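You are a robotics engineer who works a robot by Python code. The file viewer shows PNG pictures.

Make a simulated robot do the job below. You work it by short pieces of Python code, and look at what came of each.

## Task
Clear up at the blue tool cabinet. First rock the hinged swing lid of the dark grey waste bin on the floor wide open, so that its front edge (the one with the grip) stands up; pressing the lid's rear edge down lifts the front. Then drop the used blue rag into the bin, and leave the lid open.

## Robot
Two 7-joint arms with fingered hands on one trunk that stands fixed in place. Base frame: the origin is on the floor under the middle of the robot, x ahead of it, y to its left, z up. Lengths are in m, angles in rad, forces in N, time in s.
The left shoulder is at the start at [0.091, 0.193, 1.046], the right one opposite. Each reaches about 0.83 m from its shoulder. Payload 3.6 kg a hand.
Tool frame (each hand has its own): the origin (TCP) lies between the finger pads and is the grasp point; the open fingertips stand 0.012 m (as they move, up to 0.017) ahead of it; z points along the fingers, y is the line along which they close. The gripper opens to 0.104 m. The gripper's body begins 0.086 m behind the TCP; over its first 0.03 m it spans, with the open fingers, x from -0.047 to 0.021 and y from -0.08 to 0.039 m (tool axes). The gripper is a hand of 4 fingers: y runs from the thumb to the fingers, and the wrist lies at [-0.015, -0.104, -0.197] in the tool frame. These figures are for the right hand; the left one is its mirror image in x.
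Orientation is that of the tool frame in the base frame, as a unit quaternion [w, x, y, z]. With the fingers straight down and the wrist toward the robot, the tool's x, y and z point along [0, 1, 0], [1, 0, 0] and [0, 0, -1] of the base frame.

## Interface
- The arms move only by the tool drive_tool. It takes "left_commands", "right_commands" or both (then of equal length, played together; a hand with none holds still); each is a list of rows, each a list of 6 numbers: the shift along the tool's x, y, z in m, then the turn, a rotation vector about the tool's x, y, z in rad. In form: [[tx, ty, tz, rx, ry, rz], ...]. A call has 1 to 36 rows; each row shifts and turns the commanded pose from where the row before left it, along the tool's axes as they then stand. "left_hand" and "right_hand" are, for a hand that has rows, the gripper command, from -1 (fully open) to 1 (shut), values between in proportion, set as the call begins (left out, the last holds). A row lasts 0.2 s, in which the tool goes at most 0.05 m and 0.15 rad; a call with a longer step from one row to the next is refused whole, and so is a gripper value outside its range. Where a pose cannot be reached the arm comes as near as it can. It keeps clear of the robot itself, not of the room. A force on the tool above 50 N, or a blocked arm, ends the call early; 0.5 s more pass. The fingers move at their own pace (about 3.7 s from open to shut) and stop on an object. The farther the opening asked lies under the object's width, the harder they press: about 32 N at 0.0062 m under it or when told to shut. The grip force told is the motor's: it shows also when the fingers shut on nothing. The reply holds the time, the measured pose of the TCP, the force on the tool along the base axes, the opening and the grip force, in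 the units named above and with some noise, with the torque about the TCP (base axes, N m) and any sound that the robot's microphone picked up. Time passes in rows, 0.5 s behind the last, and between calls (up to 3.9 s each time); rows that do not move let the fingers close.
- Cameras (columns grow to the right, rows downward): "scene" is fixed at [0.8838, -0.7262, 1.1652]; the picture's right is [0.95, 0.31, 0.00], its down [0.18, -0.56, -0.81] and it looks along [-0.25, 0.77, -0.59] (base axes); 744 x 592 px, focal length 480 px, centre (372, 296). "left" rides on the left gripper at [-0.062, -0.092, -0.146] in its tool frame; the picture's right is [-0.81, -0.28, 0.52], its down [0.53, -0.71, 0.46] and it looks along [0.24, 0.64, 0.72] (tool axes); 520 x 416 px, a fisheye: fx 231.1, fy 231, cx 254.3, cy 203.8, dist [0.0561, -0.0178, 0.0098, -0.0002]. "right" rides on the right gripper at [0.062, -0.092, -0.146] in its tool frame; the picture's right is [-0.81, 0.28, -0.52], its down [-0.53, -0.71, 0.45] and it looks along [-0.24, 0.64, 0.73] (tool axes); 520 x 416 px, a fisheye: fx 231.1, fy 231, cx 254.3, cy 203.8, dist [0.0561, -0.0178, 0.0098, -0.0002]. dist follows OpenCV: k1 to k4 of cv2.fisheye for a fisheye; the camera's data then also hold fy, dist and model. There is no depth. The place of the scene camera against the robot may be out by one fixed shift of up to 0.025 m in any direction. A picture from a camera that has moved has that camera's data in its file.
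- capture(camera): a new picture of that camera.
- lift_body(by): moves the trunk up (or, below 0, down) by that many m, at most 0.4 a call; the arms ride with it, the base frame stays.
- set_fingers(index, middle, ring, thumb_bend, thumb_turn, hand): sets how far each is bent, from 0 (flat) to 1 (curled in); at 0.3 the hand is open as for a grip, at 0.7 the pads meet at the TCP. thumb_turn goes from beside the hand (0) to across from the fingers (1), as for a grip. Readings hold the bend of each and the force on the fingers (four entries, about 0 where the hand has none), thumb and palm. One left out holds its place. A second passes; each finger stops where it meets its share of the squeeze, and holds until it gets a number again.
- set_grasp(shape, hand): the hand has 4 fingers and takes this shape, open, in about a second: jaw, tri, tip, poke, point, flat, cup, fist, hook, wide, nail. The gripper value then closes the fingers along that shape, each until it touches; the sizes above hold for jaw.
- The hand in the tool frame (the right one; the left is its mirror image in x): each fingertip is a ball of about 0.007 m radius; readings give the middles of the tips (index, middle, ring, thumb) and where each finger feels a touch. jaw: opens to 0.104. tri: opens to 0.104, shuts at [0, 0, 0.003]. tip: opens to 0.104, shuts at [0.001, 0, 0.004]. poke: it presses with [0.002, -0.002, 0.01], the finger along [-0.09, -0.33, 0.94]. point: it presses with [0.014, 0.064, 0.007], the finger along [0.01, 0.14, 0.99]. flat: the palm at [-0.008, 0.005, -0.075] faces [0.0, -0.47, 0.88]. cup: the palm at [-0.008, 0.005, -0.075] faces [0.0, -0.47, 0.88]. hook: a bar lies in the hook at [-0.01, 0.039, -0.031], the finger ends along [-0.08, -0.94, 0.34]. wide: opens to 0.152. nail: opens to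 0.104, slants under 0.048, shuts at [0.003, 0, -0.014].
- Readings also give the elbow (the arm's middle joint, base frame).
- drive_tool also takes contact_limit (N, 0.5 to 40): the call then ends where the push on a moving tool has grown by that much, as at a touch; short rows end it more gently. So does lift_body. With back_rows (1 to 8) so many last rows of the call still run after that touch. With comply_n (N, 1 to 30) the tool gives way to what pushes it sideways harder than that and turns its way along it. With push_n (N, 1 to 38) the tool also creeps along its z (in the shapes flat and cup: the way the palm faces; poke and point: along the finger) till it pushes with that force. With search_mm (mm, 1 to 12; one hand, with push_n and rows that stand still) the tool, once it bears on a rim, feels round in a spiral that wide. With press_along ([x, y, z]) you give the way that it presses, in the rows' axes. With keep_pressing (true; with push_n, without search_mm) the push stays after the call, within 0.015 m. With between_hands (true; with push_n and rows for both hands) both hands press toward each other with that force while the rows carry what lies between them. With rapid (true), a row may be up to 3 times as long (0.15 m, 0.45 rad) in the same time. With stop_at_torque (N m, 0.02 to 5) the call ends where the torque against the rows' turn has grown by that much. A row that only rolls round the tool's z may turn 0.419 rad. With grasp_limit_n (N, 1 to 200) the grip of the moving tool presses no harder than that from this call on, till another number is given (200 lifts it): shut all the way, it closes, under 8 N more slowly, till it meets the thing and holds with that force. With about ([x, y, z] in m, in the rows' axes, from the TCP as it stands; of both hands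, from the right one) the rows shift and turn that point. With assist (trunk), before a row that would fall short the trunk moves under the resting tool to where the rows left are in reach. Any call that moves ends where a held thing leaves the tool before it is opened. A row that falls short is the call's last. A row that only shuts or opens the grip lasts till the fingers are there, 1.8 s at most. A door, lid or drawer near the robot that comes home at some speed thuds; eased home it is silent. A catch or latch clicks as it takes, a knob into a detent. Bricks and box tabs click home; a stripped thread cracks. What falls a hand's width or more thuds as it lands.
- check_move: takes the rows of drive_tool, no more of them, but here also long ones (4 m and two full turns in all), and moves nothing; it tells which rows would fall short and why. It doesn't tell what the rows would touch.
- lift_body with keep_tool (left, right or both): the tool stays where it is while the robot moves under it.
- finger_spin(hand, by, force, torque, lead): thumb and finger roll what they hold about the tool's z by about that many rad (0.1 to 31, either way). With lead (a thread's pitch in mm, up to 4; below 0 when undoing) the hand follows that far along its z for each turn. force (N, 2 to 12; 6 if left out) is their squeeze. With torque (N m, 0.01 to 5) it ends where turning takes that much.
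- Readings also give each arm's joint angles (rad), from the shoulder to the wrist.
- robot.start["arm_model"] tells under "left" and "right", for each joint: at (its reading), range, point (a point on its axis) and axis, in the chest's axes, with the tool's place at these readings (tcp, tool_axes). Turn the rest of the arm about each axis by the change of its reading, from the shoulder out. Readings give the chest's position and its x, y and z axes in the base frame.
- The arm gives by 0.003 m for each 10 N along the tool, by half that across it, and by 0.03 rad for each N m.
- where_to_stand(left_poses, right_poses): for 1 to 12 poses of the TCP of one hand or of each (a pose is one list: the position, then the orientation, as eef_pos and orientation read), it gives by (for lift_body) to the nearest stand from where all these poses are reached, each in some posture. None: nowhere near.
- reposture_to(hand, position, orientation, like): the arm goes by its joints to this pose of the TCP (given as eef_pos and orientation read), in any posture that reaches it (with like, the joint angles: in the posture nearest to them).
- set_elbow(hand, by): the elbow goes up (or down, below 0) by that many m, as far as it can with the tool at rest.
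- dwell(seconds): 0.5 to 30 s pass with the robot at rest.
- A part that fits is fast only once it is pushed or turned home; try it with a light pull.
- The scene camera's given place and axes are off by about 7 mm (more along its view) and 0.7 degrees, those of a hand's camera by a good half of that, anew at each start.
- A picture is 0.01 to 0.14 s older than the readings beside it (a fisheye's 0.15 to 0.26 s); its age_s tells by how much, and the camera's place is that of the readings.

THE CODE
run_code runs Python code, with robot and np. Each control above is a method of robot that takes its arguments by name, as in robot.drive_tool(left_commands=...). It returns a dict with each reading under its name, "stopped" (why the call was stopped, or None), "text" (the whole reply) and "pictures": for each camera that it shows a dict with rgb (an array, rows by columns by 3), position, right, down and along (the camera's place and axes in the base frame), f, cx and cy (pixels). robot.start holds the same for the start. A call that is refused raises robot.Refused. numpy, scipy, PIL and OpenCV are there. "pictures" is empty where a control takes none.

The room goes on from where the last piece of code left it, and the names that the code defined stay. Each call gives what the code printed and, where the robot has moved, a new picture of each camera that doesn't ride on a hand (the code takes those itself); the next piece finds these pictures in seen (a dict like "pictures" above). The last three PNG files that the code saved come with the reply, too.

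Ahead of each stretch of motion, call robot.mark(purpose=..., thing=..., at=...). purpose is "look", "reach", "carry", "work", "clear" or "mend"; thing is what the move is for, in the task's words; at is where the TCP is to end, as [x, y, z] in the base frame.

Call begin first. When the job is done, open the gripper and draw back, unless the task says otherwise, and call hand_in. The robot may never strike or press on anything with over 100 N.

Request:
begin()

```text
The code runs in /workdir/runs/start0.
t: 0.0
left_eef_pos: [0.3903, 0.1586, 0.7054]
left_orientation: [-0.001, 0.707, 0.707, -0.001]
left_force: [0.0, -0.6, -0.5]
left_torque: [0.01, 0.02, 0.01]
left_finger_gap: 0.1038
left_gripper_force: 0.0
left_shape: jaw
left_bend: [0.3, 0.3, 0.3, 0.3, 0.97]
left_finger forces: [0.0, 0.0, 0.1, 0.0, 0.0, 0.0]
left_fingertips: [[-0.0065, 0.0576, 0.0035], [0.0112, 0.0582, 0.0035], [0.0272, 0.0598, -0.0001], [-0.0005, -0.0592, 0.0026]]
left_joint angles: [0.417, 0.176, -0.166, 2.51, -0.009, -1.649, 0.239]
left_elbow: [0.0557, 0.2424, 0.7382]
right_eef_pos: [0.4141, -0.2163, 0.7144]
right_orientation: [0.0, 0.707, 0.707, 0.001]
right_force: [0.0, 0.3, -0.1]
right_torque: [-0.02, -0.02, 0.01]
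right_finger_gap: 0.1037
right_gripper_force: 0.0
right_shape: jaw
right_bend: [0.3, 0.3, 0.3, 0.3, 0.97]
right_finger forces: [0.0, 0.0, 0.0, 0.1, 0.0, 0.1]
right_fingertips: [[0.0057, 0.0579, 0.0036], [-0.0105, 0.0581, 0.0041], [-0.0279, 0.0587, -0.0003], [0.0001, -0.0585, 0.0016]]
right_joint angles: [0.489, 0.572, -0.099, 2.45, 0.319, -1.562, 0.489]
right_elbow: [0.0879, -0.3572, 0.7833]
trunk travel left (down, up): [-0.274, 0.262]
chest position: [0.0742, 0.0012, 1.0575]
chest axes: [[0.8139, -0.0002, -0.581], [0.0002, 1.0, 0.0], [0.581, -0.0001, 0.8139]]
at 0 s; pictures: scene
```

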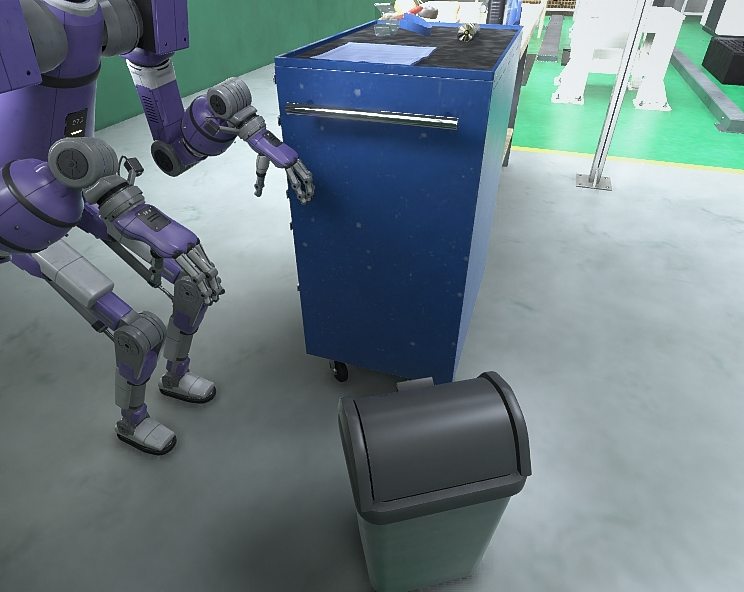

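```python
from PIL import Image
import json
print(robot.start.keys())
print(robot.start['arm_model'])
pics={}
for c in ['scene','left','right']:
    r=robot.capture(camera=c)
    p=r['pictures'][c]; pics[c]=p
    print(c,{k:v for k,v in p.items() if k!='rgb'})
    im=Image.fromarray(p['rgb']); im=im.resize((im.width*2,im.height*2),Image.LANCZOS); im.save(c+'.png')
print(r['text'])
```

```text
dict_keys(['stopped', 'text', 't', 'left_eef_pos', 'left_orientation', 'left_force', 'left_torque', 'left_finger_gap', 'left_gripper_force', 'left_shape', 'left_bend', 'left_finger forces', 'left_fingertips', 'left_joint angles', 'left_elbow', 'right_eef_pos', 'right_orientation', 'right_force', 'right_torque', 'right_finger_gap', 'right_gripper_force', 'right_shape', 'right_bend', 'right_finger forces', 'right_fingertips', 'right_joint angles', 'right_elbow', 'trunk travel left (down, up)', 'chest position', 'chest axes', 'pictures', 'arm_model'])
{'left': {'at': [0.41731, 0.1761, -0.16511, 2.50996, -0.00873, -1.64969, 0.23981], 'range': [[-1.15192, 2.96706], [-0.40143, 2.56563], [-2.56563, 2.56563], [0.03491, 2.51327], [-2.86234, 2.86234], [-2.00713, 2.00713], [-3.00197, 3.00197]], 'point': [[0.02, 0.1246, 0.0], [0.02, 0.1926, 0.0], [0.0574, 0.209, -0.0842], [0.1711, 0.2425, -0.2699], [0.2195, 0.2199, -0.1894], [0.2621, 0.1735, -0.0039], [0.3145, 0.1735, -0.0205]], 'axis': [[0.0, -1.0, 0.0], [0.9142, 0.0, 0.4053], [-0.3991, -0.1752, 0.9], [-0.0802, -0.9711, -0.2246], [-0.2172, 0.237, -0.9469], [-0.0717, -0.9713, -0.2266], [-0.9534, 0.0, 0.3018]], 'slides': [False, False, False, False, False, False, False], 'tcp': [0.4615, 0.1585, -0.1041], 'tool_axes': [[0.0, 1.0, 0.0002], [0.8148, -0.0001, 0.5797], [0.5797, 0.0001, -0.8148]]}, 'right': {'at': [0.48834, 0.57177, -0.09931, 2.45062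, 0.31922, -1.56277, 0.48939], 'range': [[-1.15192, 2.96706], [-0.40143, 2.56563], [-2.56563, 2.56563], [0.03491, 2.51327], [-2.86234, 2.86234], [-2.00713, 2.00713], [-3.00197, 3.00197]], 'point': [[0.02, -0.1246, 0.0], [0.02, -0.1926, 0.0], [0.0569, -0.2433, -0.0695], [0.1695, -0.359, -0.2195], [0.2222, -0.3238, -0.1465], [0.2754, -0.2318, 0.018], [0.3279, -0.2318, 0.0015]], 'axis': [[0.0, -1.0, 0.0], [-0.8831, 0.0, -0.4692], [0.3946, -0.5411, -0.7427], [-0.165, -0.8368, 0.522], [0.2719, 0.4702, 0.8397], [0.1408, -0.8826, 0.4486], [0.9541, 0.0, -0.2995]], 'slides': [False, False, False, False, False, False, False], 'tcp': [0.4751, -0.2168, -0.0817], 'tool_axes': [[0.0, 1.0, -0.0001], [0.8134, 0.0001, 0.5818], [0.5818, -0.0001, -0.8134]]}}
scene {'position': array([ 0.8838, -0.7262,  1.1652]), 'right': array([0.9511, 0.3089, 0.    ]), 'down': array([ 0.1828, -0.5627, -0.8062]), 'along': array([-0.2491,  0.7668, -0.5917]), 'f': 480.5, 'cx': 372.0, 'cy': 296.0, 'age_s': 0.07}
left {'position': array([0.2983, 0.0942, 0.8526]), 'right': array([-0.2763, -0.8097, -0.5176]), 'down': array([-0.713 ,  0.5339, -0.4546]), 'along': array([ 0.6444,  0.2434, -0.7248]), 'f': 231.1, 'cx': 254.3, 'cy': 203.8, 'fy': 231.0, 'dist': array([ 0.0561, -0.0178,  0.0098, -0.0002]), 'model': 'fisheye', 'age_s': 0.171}
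right {'position': array([ 0.3208, -0.1552,  0.8627]), 'right': array([ 0.2741, -0.8106,  0.5174]), 'down': array([-0.7131, -0.5323, -0.4562]), 'along': array([ 0.6452, -0.244 , -0.724 ]), 'f': 231.1, 'cx': 254.3, 'cy': 203.8, 'fy': 231.0, 'dist': array([ 0.0561, -0.0178,  0.0098, -0.0002]), 'model': 'fisheye', 'age_s': 0.227}
taken
at 0 s; pictures: scene.png, left.png, right.png
```

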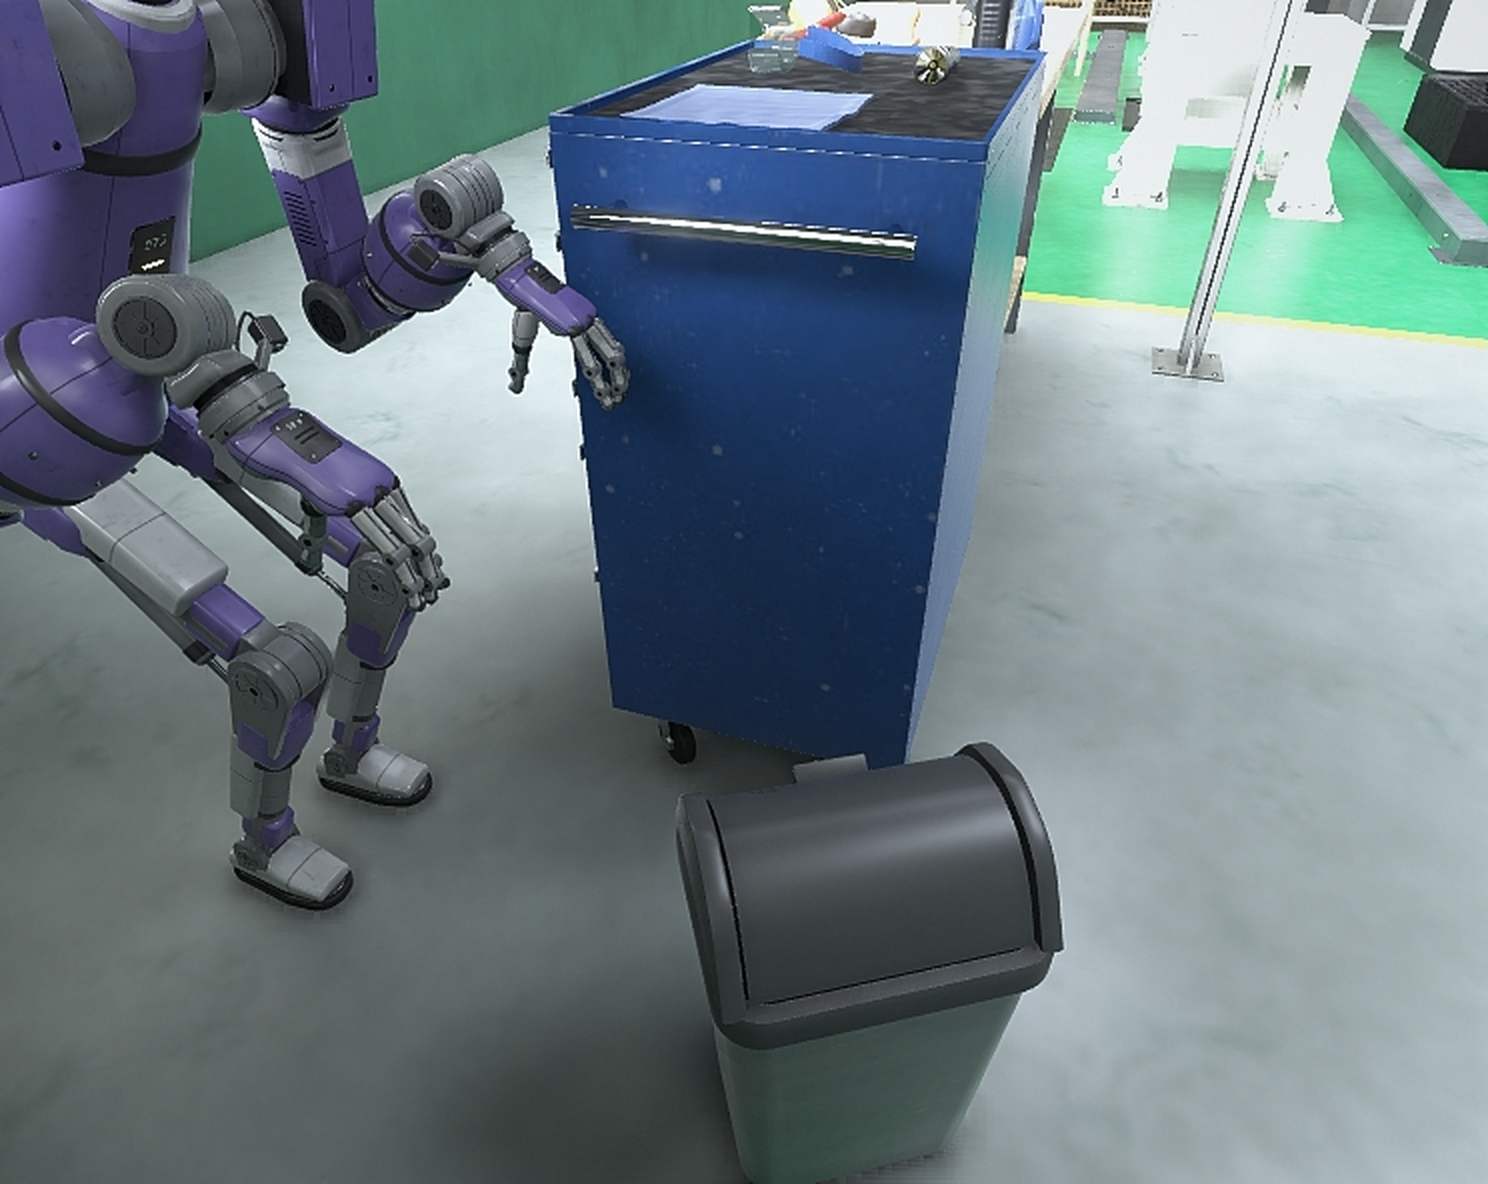

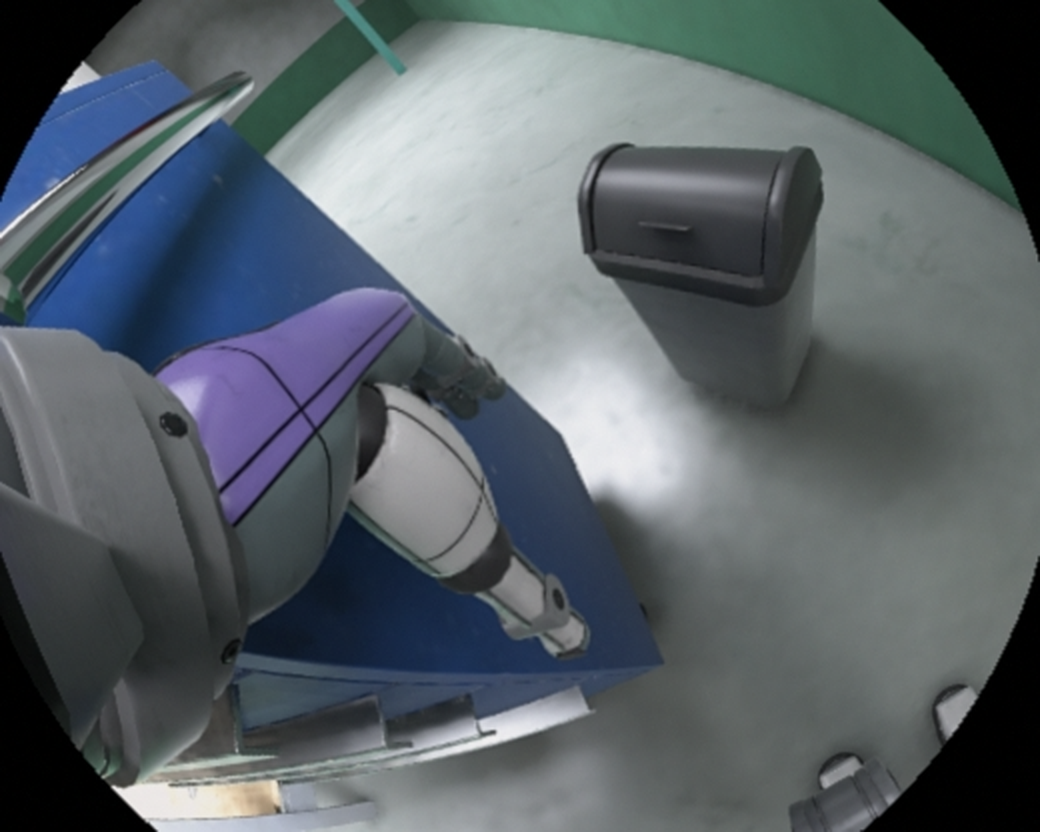

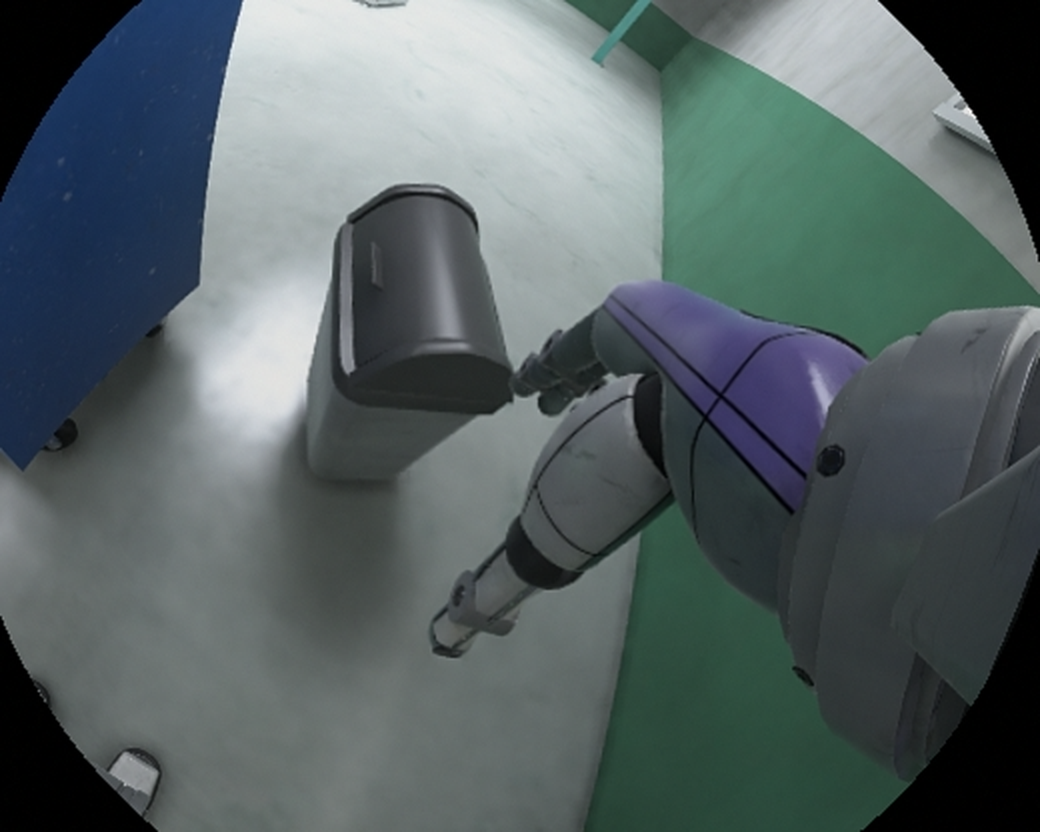

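```python
import cv2
from scipy.spatial.transform import Rotation as Rot
from PIL import ImageDraw
def ray(p,u,v):
    if p.get('model')=='fisheye':
        K=np.array([[p['f'],0,p['cx']],[0,p['fy'],p['cy']],[0,0,1.]])
        xd=(u-p['cx'])/p['f']; yd=(v-p['cy'])/p['fy']
        td=np.hypot(xd,yd); th=td; k=p['dist']
        for i in range(30):
            th=td/(1+k[0]*th**2+k[1]*th**4+k[2]*th**6+k[3]*th**8)
        d=np.array([np.sin(th)*xd/td,np.sin(th)*yd/td,np.cos(th)])
    else:
        d=np.array([(u-p['cx'])/p['f'],(v-p['cy'])/p['f'],1.])
    d=d[0]*np.array(p['right'])+d[1]*np.array(p['down'])+d[2]*np.array(p['along'])
    return np.array(p['position']),d/np.linalg.norm(d)
def proj(p,X):
    X=np.array(X)-p['position']
    x,y,z=X@p['right'],X@p['down'],X@p['along']
    if p.get('model')=='fisheye':
        r=np.hypot(x,y); th=np.arctan2(r,z); k=p['dist']
        td=th*(1+k[0]*th**2+k[1]*th**4+k[2]*th**6+k[3]*th**8)
        return np.array([p['cx']+p['f']*td*x/r,p['cy']+p['fy']*td*y/r]).T
    return np.array([p['cx']+p['f']*x/z,p['cy']+p['f']*y/z]).T
def tri(obs):
    A=np.zeros((3,3));b=np.zeros(3)
    for p,u,v in obs:
        o,d=ray(p,u,v); M=np.eye(3)-np.outer(d,d); A+=M; b+=M@o
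    X=np.linalg.solve(A,b)
    return X,[np.round(proj(p,X)-[u,v],1) for p,u,v in obs]
def onz(p,u,v,z):
    o,d=ray(p,u,v); return o+d*(z-o[2])/d[2]
def crop(p,box,s,name,gamma=1.0,grid=20,pts=None):
    a=p['rgb'].astype(float)/255
    a=(a**gamma*255).astype(np.uint8)
    im=Image.fromarray(a).crop(box); im=im.resize((int(im.width*s),int(im.height*s)),Image.BICUBIC)
    d=ImageDraw.Draw(im)
    if grid:
        for x in range((box[0]//grid+1)*grid,box[2],grid):
            X=(x-box[0]+.5)*s; d.line([(X,0),(X,8)],fill='yellow'); d.text((X+2,8),str(x),fill='yellow')
            for y in range((box[1]//grid+1)*grid,box[3],grid):
                Y=(y-box[1]+.5)*s; d.ellipse([X-1,Y-1,X+1,Y+1],fill='yellow')
        for y in range((box[1]//grid+1)*grid,box[3],grid):
            Y=(y-box[1]+.5)*s; d.line([(0,Y),(8,Y)],fill='yellow'); d.text((10,Y-4),str(y),fill='yellow')
    if pts is not None:
        for P in pts:
            u,v=proj(p,P); X=(u-box[0]+.5)*s;Y=(v-box[1]+.5)*s; d.ellipse([X-2,Y-2,X+2,Y+2],fill='red')
    im.save(name)
def avgcap(c,n=6):
    L=[robot.capture(camera=c)['pictures'][c] for i in range(n)]
    p=dict(L[-1]); p['rgb']=np.mean([l['rgb'] for l in L],0).astype(np.uint8)
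    for k in ['position','right','down','along']: p[k]=np.mean([l[k] for l in L],0)
    return p
P0={c:avgcap(c) for c in ['scene','left','right']}
crop(P0['scene'],(320,350,560,592),5,'a.png',0.6)
crop(P0['left'],(275,55,425,215),7,'b.png',0.6)
crop(P0['right'],(135,80,275,250),7,'c.png',0.6)
```

```text
at 0 s; pictures: a.png, b.png, c.png
```

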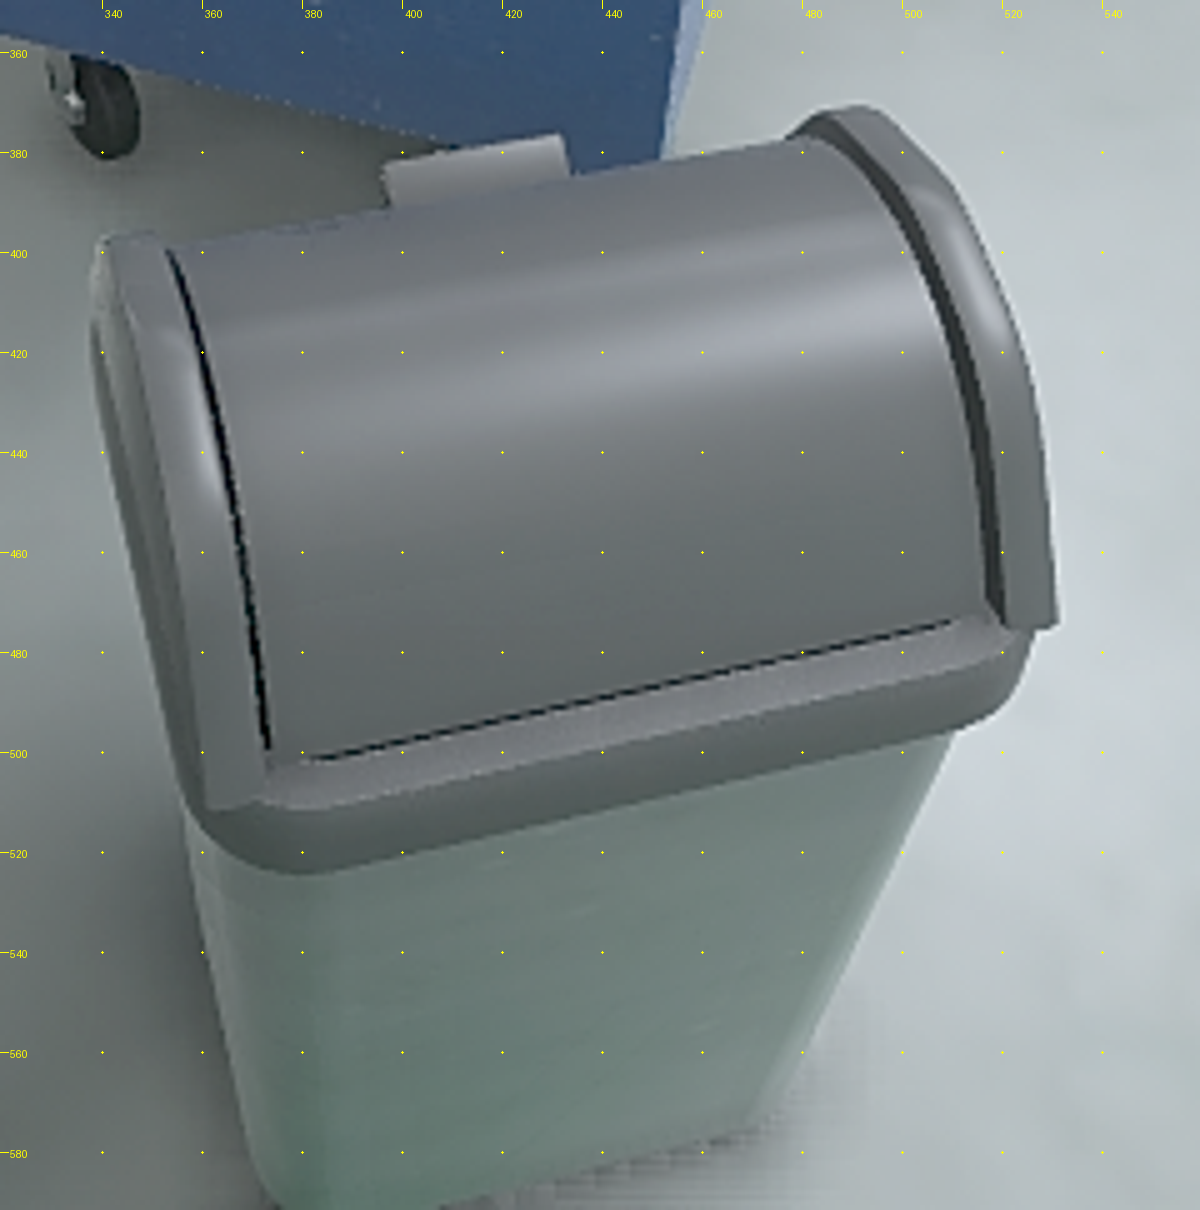

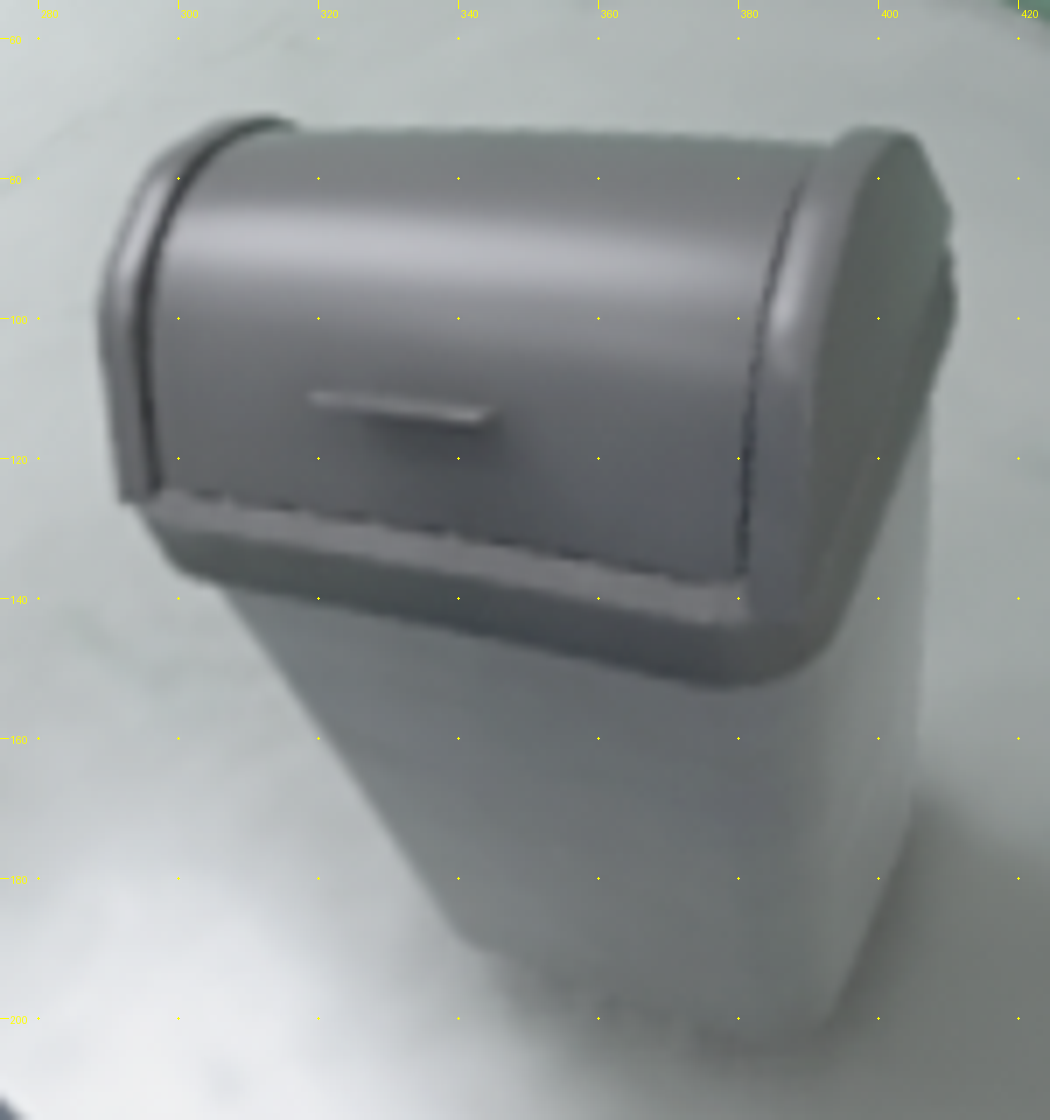

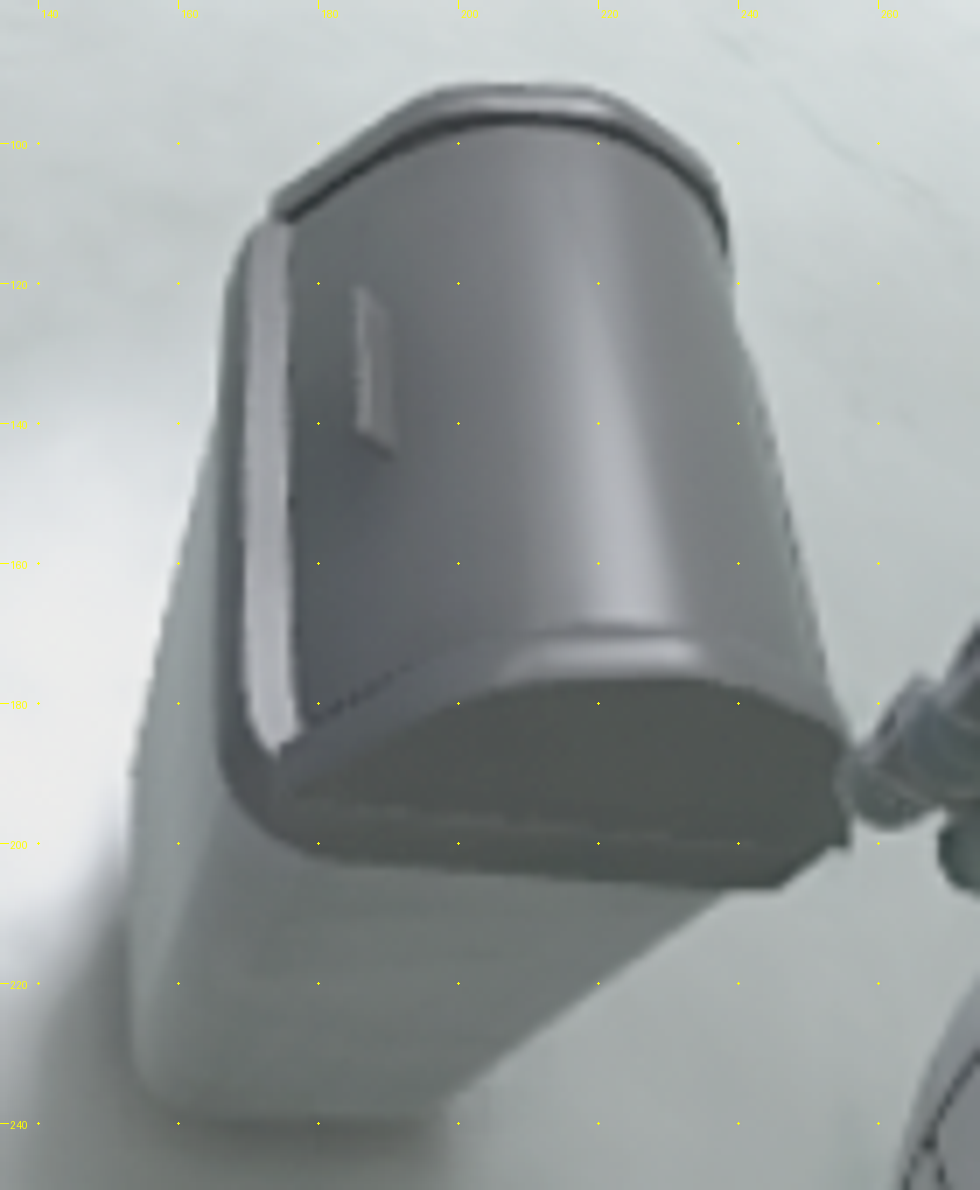

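```python
S,L,R=P0['scene'],P0['left'],P0['right']
np.set_printoptions(precision=4,suppress=True)
print('grip near',tri([(S,396.5,382.5),(L,343.5,114),(R,186,141)]))
print('grip far',tri([(S,431.5,376.5),(L,319,111.3),(R,185.5,121)]))
print('grip near LR',tri([(L,343.5,114),(R,186,141)]))
print('grip far LR',tri([(L,319,111.3),(R,185.5,121)]))
print('front far',tri([(L,297,124.5),(R,176,111)]))
print('front near',tri([(L,380.5,137.5),(R,177.5,183)]))
print('cheek front far outer',tri([(L,291.5,126),(R,173,109)]))
print('cheek front near inner',tri([(L,381.5,143),(R,174,187.5)]))
for z in [.40,.42,.44,.46]:
    print(z,onz(S,373.5,503,z),onz(S,517,472,z))
# cabinet bottom corners
print('cab bl',tri([(S,306,353),(L,331.5,331),(R,11.5,235)]))
print('cab br',tri([(L,281,218),(R,99.5,143)]))
crop(P0['scene'],(260,0,540,140),5,'a.png',1.0)
```

```text
grip near (array([ 0.725 , -0.0736,  0.4639]), [array([ 0.9, -1.4]), array([0.6, 0.9]), array([0.9, 0.4])])
grip far (array([ 0.7873, -0.0356,  0.4629]), [array([ 0.7, -1.2]), array([0.7, 0.8]), array([0.8, 0.1])])
grip near LR (array([ 0.7216, -0.072 ,  0.4687]), [array([0.4, 0.4]), array([ 0.3, -0.5])])
grip far LR (array([ 0.7843, -0.0346,  0.4667]), [array([0.4, 0.5]), array([ 0.3, -0.6])])
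front far (array([0.8595, 0.0249, 0.4131]), [array([0.2, 0.2]), array([ 0.1, -0.2])])
front near (array([ 0.6398, -0.1117,  0.4186]), [array([-0., -0.]), array([0., 0.])])
cheek front far outer (array([0.8711, 0.0399, 0.4075]), [array([0.8, 0.9]), array([ 0.6, -1.1])])
cheek front near inner (array([ 0.6354, -0.1096,  0.4032]), [array([0.2, 0.2]), array([ 0.2, -0.3])])
0.4 [ 0.7474 -0.2981  0.4   ] [ 0.9743 -0.1621  0.4   ]
0.42 [ 0.751  -0.3093  0.42  ] [ 0.9719 -0.1768  0.42  ]
0.44 [ 0.7545 -0.3205  0.44  ] [ 0.9695 -0.1916  0.44  ]
0.46 [ 0.7581 -0.3317  0.46  ] [ 0.9672 -0.2063  0.46  ]
cab bl (array([0.3518, 0.2528, 0.1432]), [array([ 0.3, -0.2]), array([0.3, 0.5]), array([ 0.4, -0.2])])
cab br (array([0.7971, 0.2544, 0.1381]), [array([0.1, 0.1]), array([ 0.1, -0.1])])
at 0 s; pictures: a.png
```

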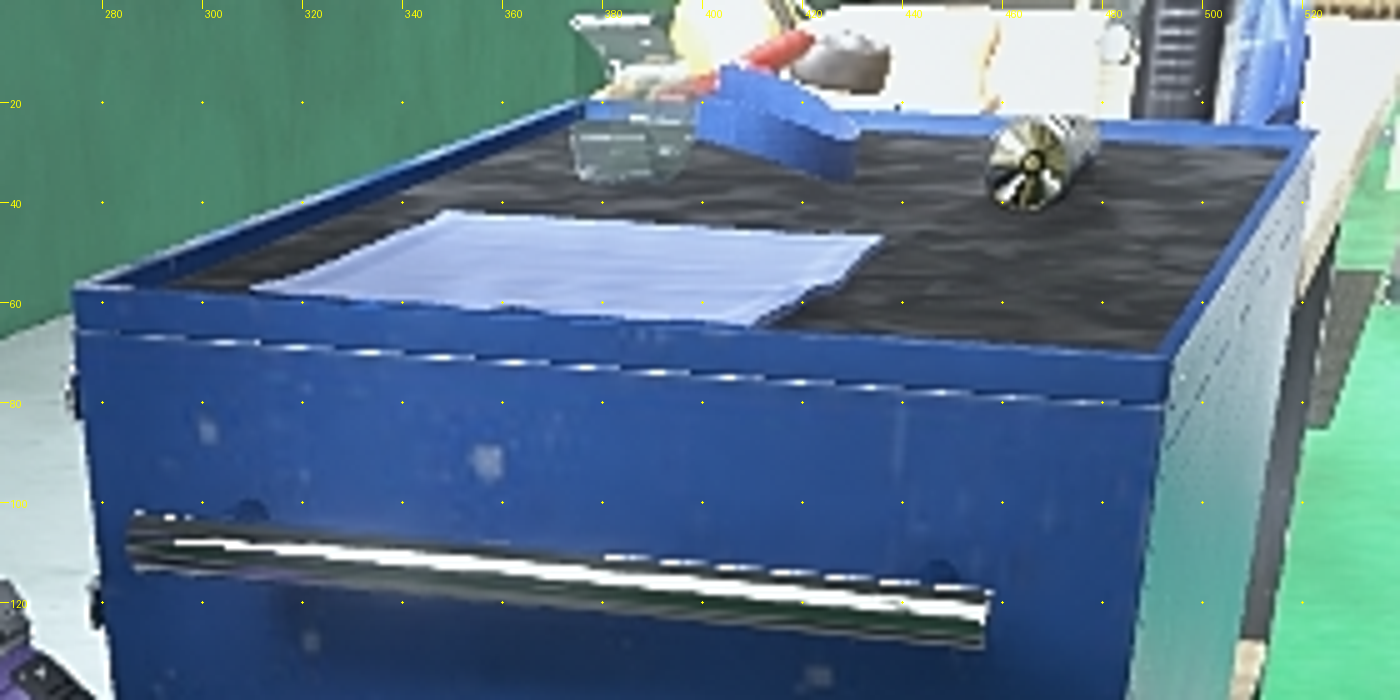

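```python
ang=np.radians(31.5); ea=np.array([np.cos(ang),np.sin(ang),0]); eb=np.array([np.sin(ang),-np.cos(ang),0]); ez=np.array([0,0,1.])
C=np.array([0.806,-0.141,0])
def binc(X): X=np.array(X)-C; return np.array([X@ea,X@eb,X[2]])
def world(a,b,z): return C+a*ea+b*eb+z*ez
def onplane(p,u,v,n,P):
    o,d=ray(p,u,v); return o+d*((np.array(P)-o)@n)/(d@n)
print('far profile R')
for u,v in [(176,111.5),(184,106),(192,101),(200,98.5),(210,97.5),(220,99),(228,103.5),(235,110),(238,116)]:
    print(binc(onplane(R,u,v,ea,world(.13,0,0))))
print('near profile R')
for u,v in [(177.5,183),(190,177),(200,173),(210,170),(222,169),(235,171),(245,176)]:
    print(binc(onplane(R,u,v,ea,world(-.13,0,0))))
print('far L')
for u,v in [(297,124.5),(296.3,110),(296.3,98),(298,88),(302,80),(308,74.5),(314,72.8)]:
    print(binc(onplane(L,u,v,ea,world(.13,0,0))))
print('far S')
for u,v in [(517,472),(515,450),(512,430),(507,411),(500,396),(492,384),(484,378)]:
    print(binc(onplane(S,u,v,ea,world(.13,0,0))))
print('grip',binc([0.725 , -0.0736,  0.4639]),binc([0.7873, -0.0356,  0.4629]))
ey=np.array([0,1.,0])
for u,v in [(274.5,57),(493.5,71.5),(275,66),(493,81)]:
    print(onplane(S,u,v,ey,[0,.253,0]))
for z in [0.95,0.96,0.97]:
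    print(z,[onz(S,u,v,z) for u,v in [(309,57.5),(348,41.5),(436,46.5),(408,65)]], onz(S,522,25.5,z+.02),onz(S,376,19.5,z+.02))
print('bar', tri([(S,457,123),(L,122,41)]))
print('top corner', tri([(S,493.5,71.5),(L,77,30.5)]))
```

```text
far profile R
[ 0.13   -0.1135  0.4122]
[ 0.13   -0.0975  0.4392]
[ 0.13   -0.0817  0.4638]
[ 0.13   -0.0633  0.4797]
[ 0.13   -0.0377  0.4925]
[ 0.13   -0.0082  0.4975]
[0.13   0.0214 0.4905]
[0.13   0.0534 0.4752]
[0.13   0.0743 0.4564]
near profile R
[-0.13   -0.1134  0.4241]
[-0.13   -0.0928  0.4541]
[-0.13   -0.0763  0.4741]
[-0.13   -0.059   0.4901]
[-0.13   -0.0348  0.5003]
[-0.13   -0.0028  0.5011]
[-0.13    0.0303  0.4891]
far L
[ 0.13   -0.1155  0.4164]
[ 0.13   -0.0901  0.4523]
[ 0.13   -0.0673  0.4793]
[ 0.13   -0.0424  0.4965]
[ 0.13   -0.0123  0.5025]
[0.13  0.022 0.497]
[0.13   0.0508 0.4822]
far S
[0.13   0.1088 0.4051]
[0.13   0.0877 0.4405]
[0.13   0.0657 0.4686]
[0.13   0.0389 0.4885]
[0.13   0.0082 0.4948]
[ 0.13   -0.0251  0.4921]
[ 0.13   -0.0564  0.4767]
grip [-0.0338 -0.0998  0.4639] [ 0.0391 -0.0996  0.4629]
[0.3534 0.253  0.9754]
[0.8007 0.253  0.9751]
[0.3523 0.253  0.9583]
[0.8022 0.253  0.9589]
0.95 [array([0.3619, 0.4036, 0.95  ]), array([0.3697, 0.6451, 0.95  ]), array([0.6136, 0.6416, 0.95  ]), array([0.6037, 0.3918, 0.95  ])] [0.8058 0.9448 0.97  ] [0.3547 0.9438 0.97  ]
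0.96 [array([0.3861, 0.3511, 0.96  ]), array([0.3936, 0.5813, 0.96  ]), array([0.6261, 0.5781, 0.96  ]), array([0.6167, 0.3399, 0.96  ])] [0.8098 0.8592 0.98  ] [0.3818 0.8582 0.98  ]
0.97 [array([0.4104, 0.2986, 0.97  ]), array([0.4175, 0.5176, 0.97  ]), array([0.6387, 0.5145, 0.97  ]), array([0.6297, 0.2879, 0.97  ])] [0.8138 0.7736 0.99  ] [0.4089 0.7727 0.99  ]
bar (array([0.7512, 0.2031, 0.8853]), [array([-0.1,  3.5]), array([-3.1, -1.5])])
top corner (array([0.8013, 0.2588, 0.9698]), [array([0.2, 2.5]), array([-1.9, -1. ])])
at 0 s; pictures: none, as the robot has not moved
```

```python
def q2R(q): return Rot.from_quat([q[1],q[2],q[3],q[0]]).as_matrix()
def R2q(M):
    q=Rot.from_matrix(M).as_quat(); return [float(q[3]),float(q[0]),float(q[1]),float(q[2])]
Rdown=np.array([[0,1,0],[1,0,0],[0,0,-1.]]).T
def Rz(a): return Rot.from_rotvec([0,0,np.radians(a)]).as_matrix()
def Rax(ax,a): return Rot.from_rotvec(np.array(ax)/np.linalg.norm(ax)*np.radians(a)).as_matrix()
def pose(p,M): return [float(x) for x in p]+R2q(M)
for yaw in [0,20,40,60]:
    r=robot.where_to_stand(left_poses=[pose([.5,.46,.96],Rz(yaw)@Rdown),pose([.5,.46,1.18],Rz(yaw)@Rdown)])
    print(yaw,r['text'])
print(r)
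for yaw in [-60,-30,0,30]:
  for tilt in [0,20,40]:
    M=Rz(yaw)@Rax([0,1,0],-tilt)@Rdown
    r=robot.where_to_stand(left_poses=[pose(world(-.02,-.07,.55),M)])
    print('drop',yaw,tilt,r['text'])
```

```text
0 by: 0.1
20 by: 0.1
40 by: 0.1
60 by: 0.1
{'stopped': None, 'text': 'by: 0.1', 'by': 0.1, 'pictures': {}}
drop -60 0 by: None
drop -60 20 by: -0.2
drop -60 40 by: -0.2
drop -30 0 by: -0.2
drop -30 20 by: -0.2
drop -30 40 by: -0.2
drop 0 0 by: None
drop 0 20 by: -0.2
drop 0 40 by: -0.2
drop 30 0 by: None
drop 30 20 by: None
drop 30 40 by: None
at 0 s; pictures: scene
```

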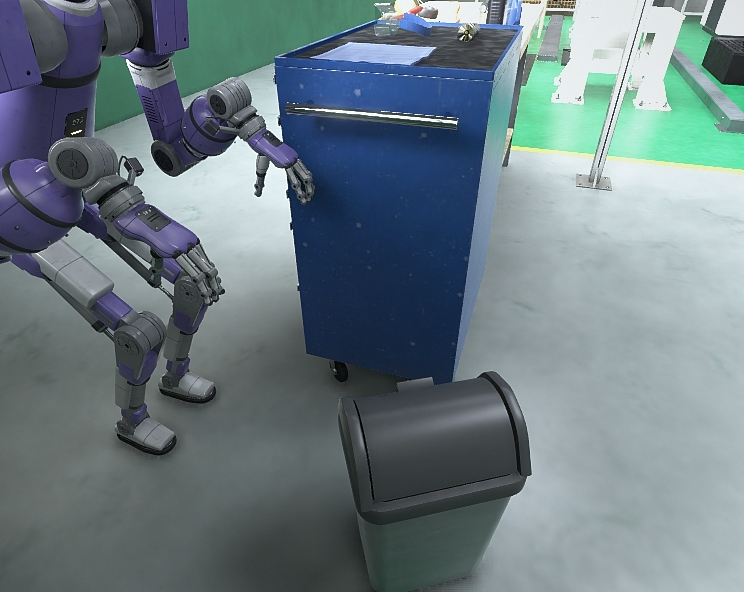

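```python
def unit(v): v=np.array(v,float); return v/np.linalg.norm(v)
ft=unit([0,.72,.69]); nt=unit([0,-.69,.72])
def handR(f,n):
    f=unit(f); n=unit(np.array(n)-f*(np.array(n)@f))
    A=np.array([np.cross(ft,nt),ft,nt]).T; B=np.array([np.cross(f,n),f,n]).T
    return B@A.T
tipT=np.array([-.005,.106,-.019])
import time
t0=time.time()
for tipw in [(-.05,.08,.46),(-.05,.03,.36),(0,.08,.46),(0,.03,.36)]:
  for name,f,n in [('A',ea*.5-ez*.85-eb*.2,-eb),('B',ea*.7-ez*.7,-eb),('C',ea*.7-ez*.7-eb*.2,-eb),('D',ea*.6-ez*.8,-ea),('E',[.7,0,-.7],[-1,0,0]),('F',[.5,0,-.86],[-1,0,0]),('G',ea*.3-ez*.9,-eb)]:
    M=handR(f,n); p=world(*tipw)-M@tipT
    r=robot.where_to_stand(right_poses=[pose(p,M)])
    print(tipw,name,r['text'])
print(time.time()-t0)
r=robot.check_move(right_commands=[[0,.2,0,0,0,0]])
print(r)
```

```text
(-0.05, 0.08, 0.46) A by: None
(-0.05, 0.08, 0.46) B by: -0.2
(-0.05, 0.08, 0.46) C by: -0.2
(-0.05, 0.08, 0.46) D by: -0.2
(-0.05, 0.08, 0.46) E by: -0.2
(-0.05, 0.08, 0.46) F by: -0.2
(-0.05, 0.08, 0.46) G by: None
(-0.05, 0.03, 0.36) A by: None
(-0.05, 0.03, 0.36) B by: -0.2
(-0.05, 0.03, 0.36) C by: None
(-0.05, 0.03, 0.36) D by: -0.2
(-0.05, 0.03, 0.36) E by: -0.2
(-0.05, 0.03, 0.36) F by: -0.2
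(-0.05, 0.03, 0.36) G by: None
(0, 0.08, 0.46) A by: None
(0, 0.08, 0.46) B by: -0.2
(0, 0.08, 0.46) C by: None
(0, 0.08, 0.46) D by: None
(0, 0.08, 0.46) E by: -0.2
(0, 0.08, 0.46) F by: -0.2
(0, 0.08, 0.46) G by: None
(0, 0.03, 0.36) A by: None
(0, 0.03, 0.36) B by: None
(0, 0.03, 0.36) C by: None
(0, 0.03, 0.36) D by: None
(0, 0.03, 0.36) E by: -0.2
(0, 0.03, 0.36) F by: None
(0, 0.03, 0.36) G by: None
1.4288694858551025
{'stopped': None, 'text': 'every row is in reach\nright fingertips at the last pose, as now bent (base frame): [[0.672, -0.211, 0.713], [0.673, -0.228, 0.712], [0.673, -0.245, 0.716], [0.555, -0.217, 0.713]]', 'every row is in reach': '', 'right fingertips at the last pose, as now bent (base frame)': [[0.672, -0.211, 0.713], [0.673, -0.228, 0.712], [0.673, -0.245, 0.716], [0.555, -0.217, 0.713]], 'pictures': {}}
at 0 s; pictures: scene
```

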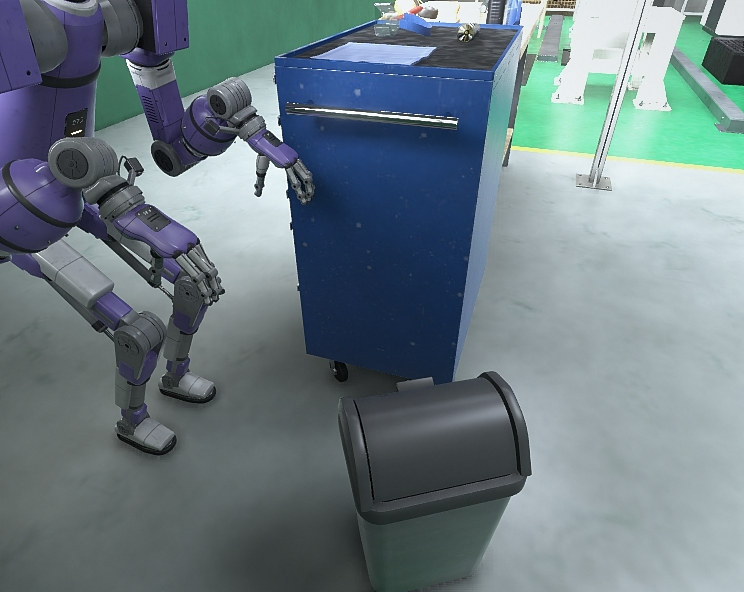

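```python
from scipy.optimize import least_squares
wT=np.array([-.015,-.104,-.197])
sh0=np.array([.091,-.193,1.046])
def by_for(w,d):
    M=handR(d,[-.3,0,-1] if d[2]>-0.6 else [-1,0,0]); p=w-M@wT
    return robot.where_to_stand(right_poses=[pose(p,M)])['by']
res={}
for el in [-70,-55,-40,-25,-10,20,40,60]:
    d=np.array([np.cos(np.radians(el)),0,np.sin(np.radians(el))])
    prev=None
    for rr in np.arange(.55,.95,.005):
        b=by_for(sh0+d*rr,d)
        if rr>.55 and b!=prev:
            res.setdefault(prev,[]).append(sh0+d*(rr-.0025))
        prev=b
        if b is None: break
for k,v in res.items():
    v=np.array(v)
    if len(v)>=3:
        s=least_squares(lambda x:np.hypot(v[:,0]-x[0],v[:,2]-x[1])-x[2],[.1,1,.6])
        s2=least_squares(lambda x:np.hypot(v[:,0]-x[0],v[:,2]-x[1])-.6,[.1,1])
        print(k,len(v),s.x,np.abs(s.fun).max(),s2.x)
    else: print(k,v)
```

```text
-0.1 3 [0.0949 0.9657 0.5163] 7.035483307049617e-13 [0.0402 1.0319]
-0.2 5 [0.1395 0.8376 0.5818] 0.002621840355230054 [0.1218 0.8473]
0.1 [[ 0.6384 -0.193   1.2452]
 [ 0.3698 -0.193   1.5288]]
0.2 [[ 0.5794 -0.193   1.4558]
 [ 0.4448 -0.193   1.6587]]
at 0 s; pictures: scene
```

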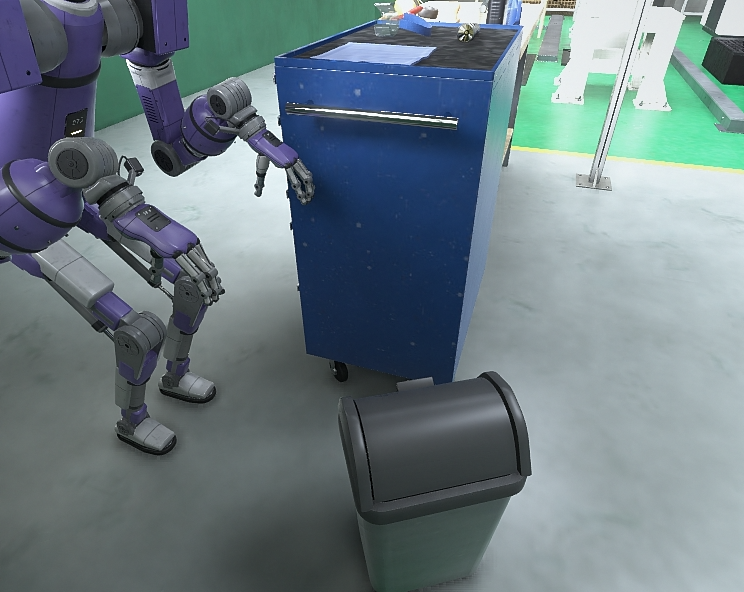

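```python
st=robot.start
Mr=q2R(st['right_orientation']); pr=np.array(st['right_eef_pos'])
Ml=q2R(st['left_orientation']); pl=np.array(st['left_eef_pos'])
pts=[pr+Mr@np.array(t) for t in st['right_fingertips']]+[pr+Mr@wT]+[pl+Ml@np.array(t) for t in st['left_fingertips']]+[pl+Ml@(wT*[-1,1,1])]
crop(S,(30,60,330,320),4.5,'a.png',0.8,pts=pts)
for u,v in [(178,255),(190,274),(201,287),(208,301),(125,222),(105,195)]:
    print(Mr.T@(onplane(S,u,v,ey,[0,-.216-.033,0])-pr))
```

```text
[-0.0326  0.0213 -0.0892]
[-0.0326  0.0334 -0.0589]
[-0.0326  0.0472 -0.0385]
[-0.0327  0.0534 -0.0139]
[-0.0325 -0.0564 -0.1298]
[-0.0325 -0.0759 -0.1685]
at 0 s; pictures: a.png
```

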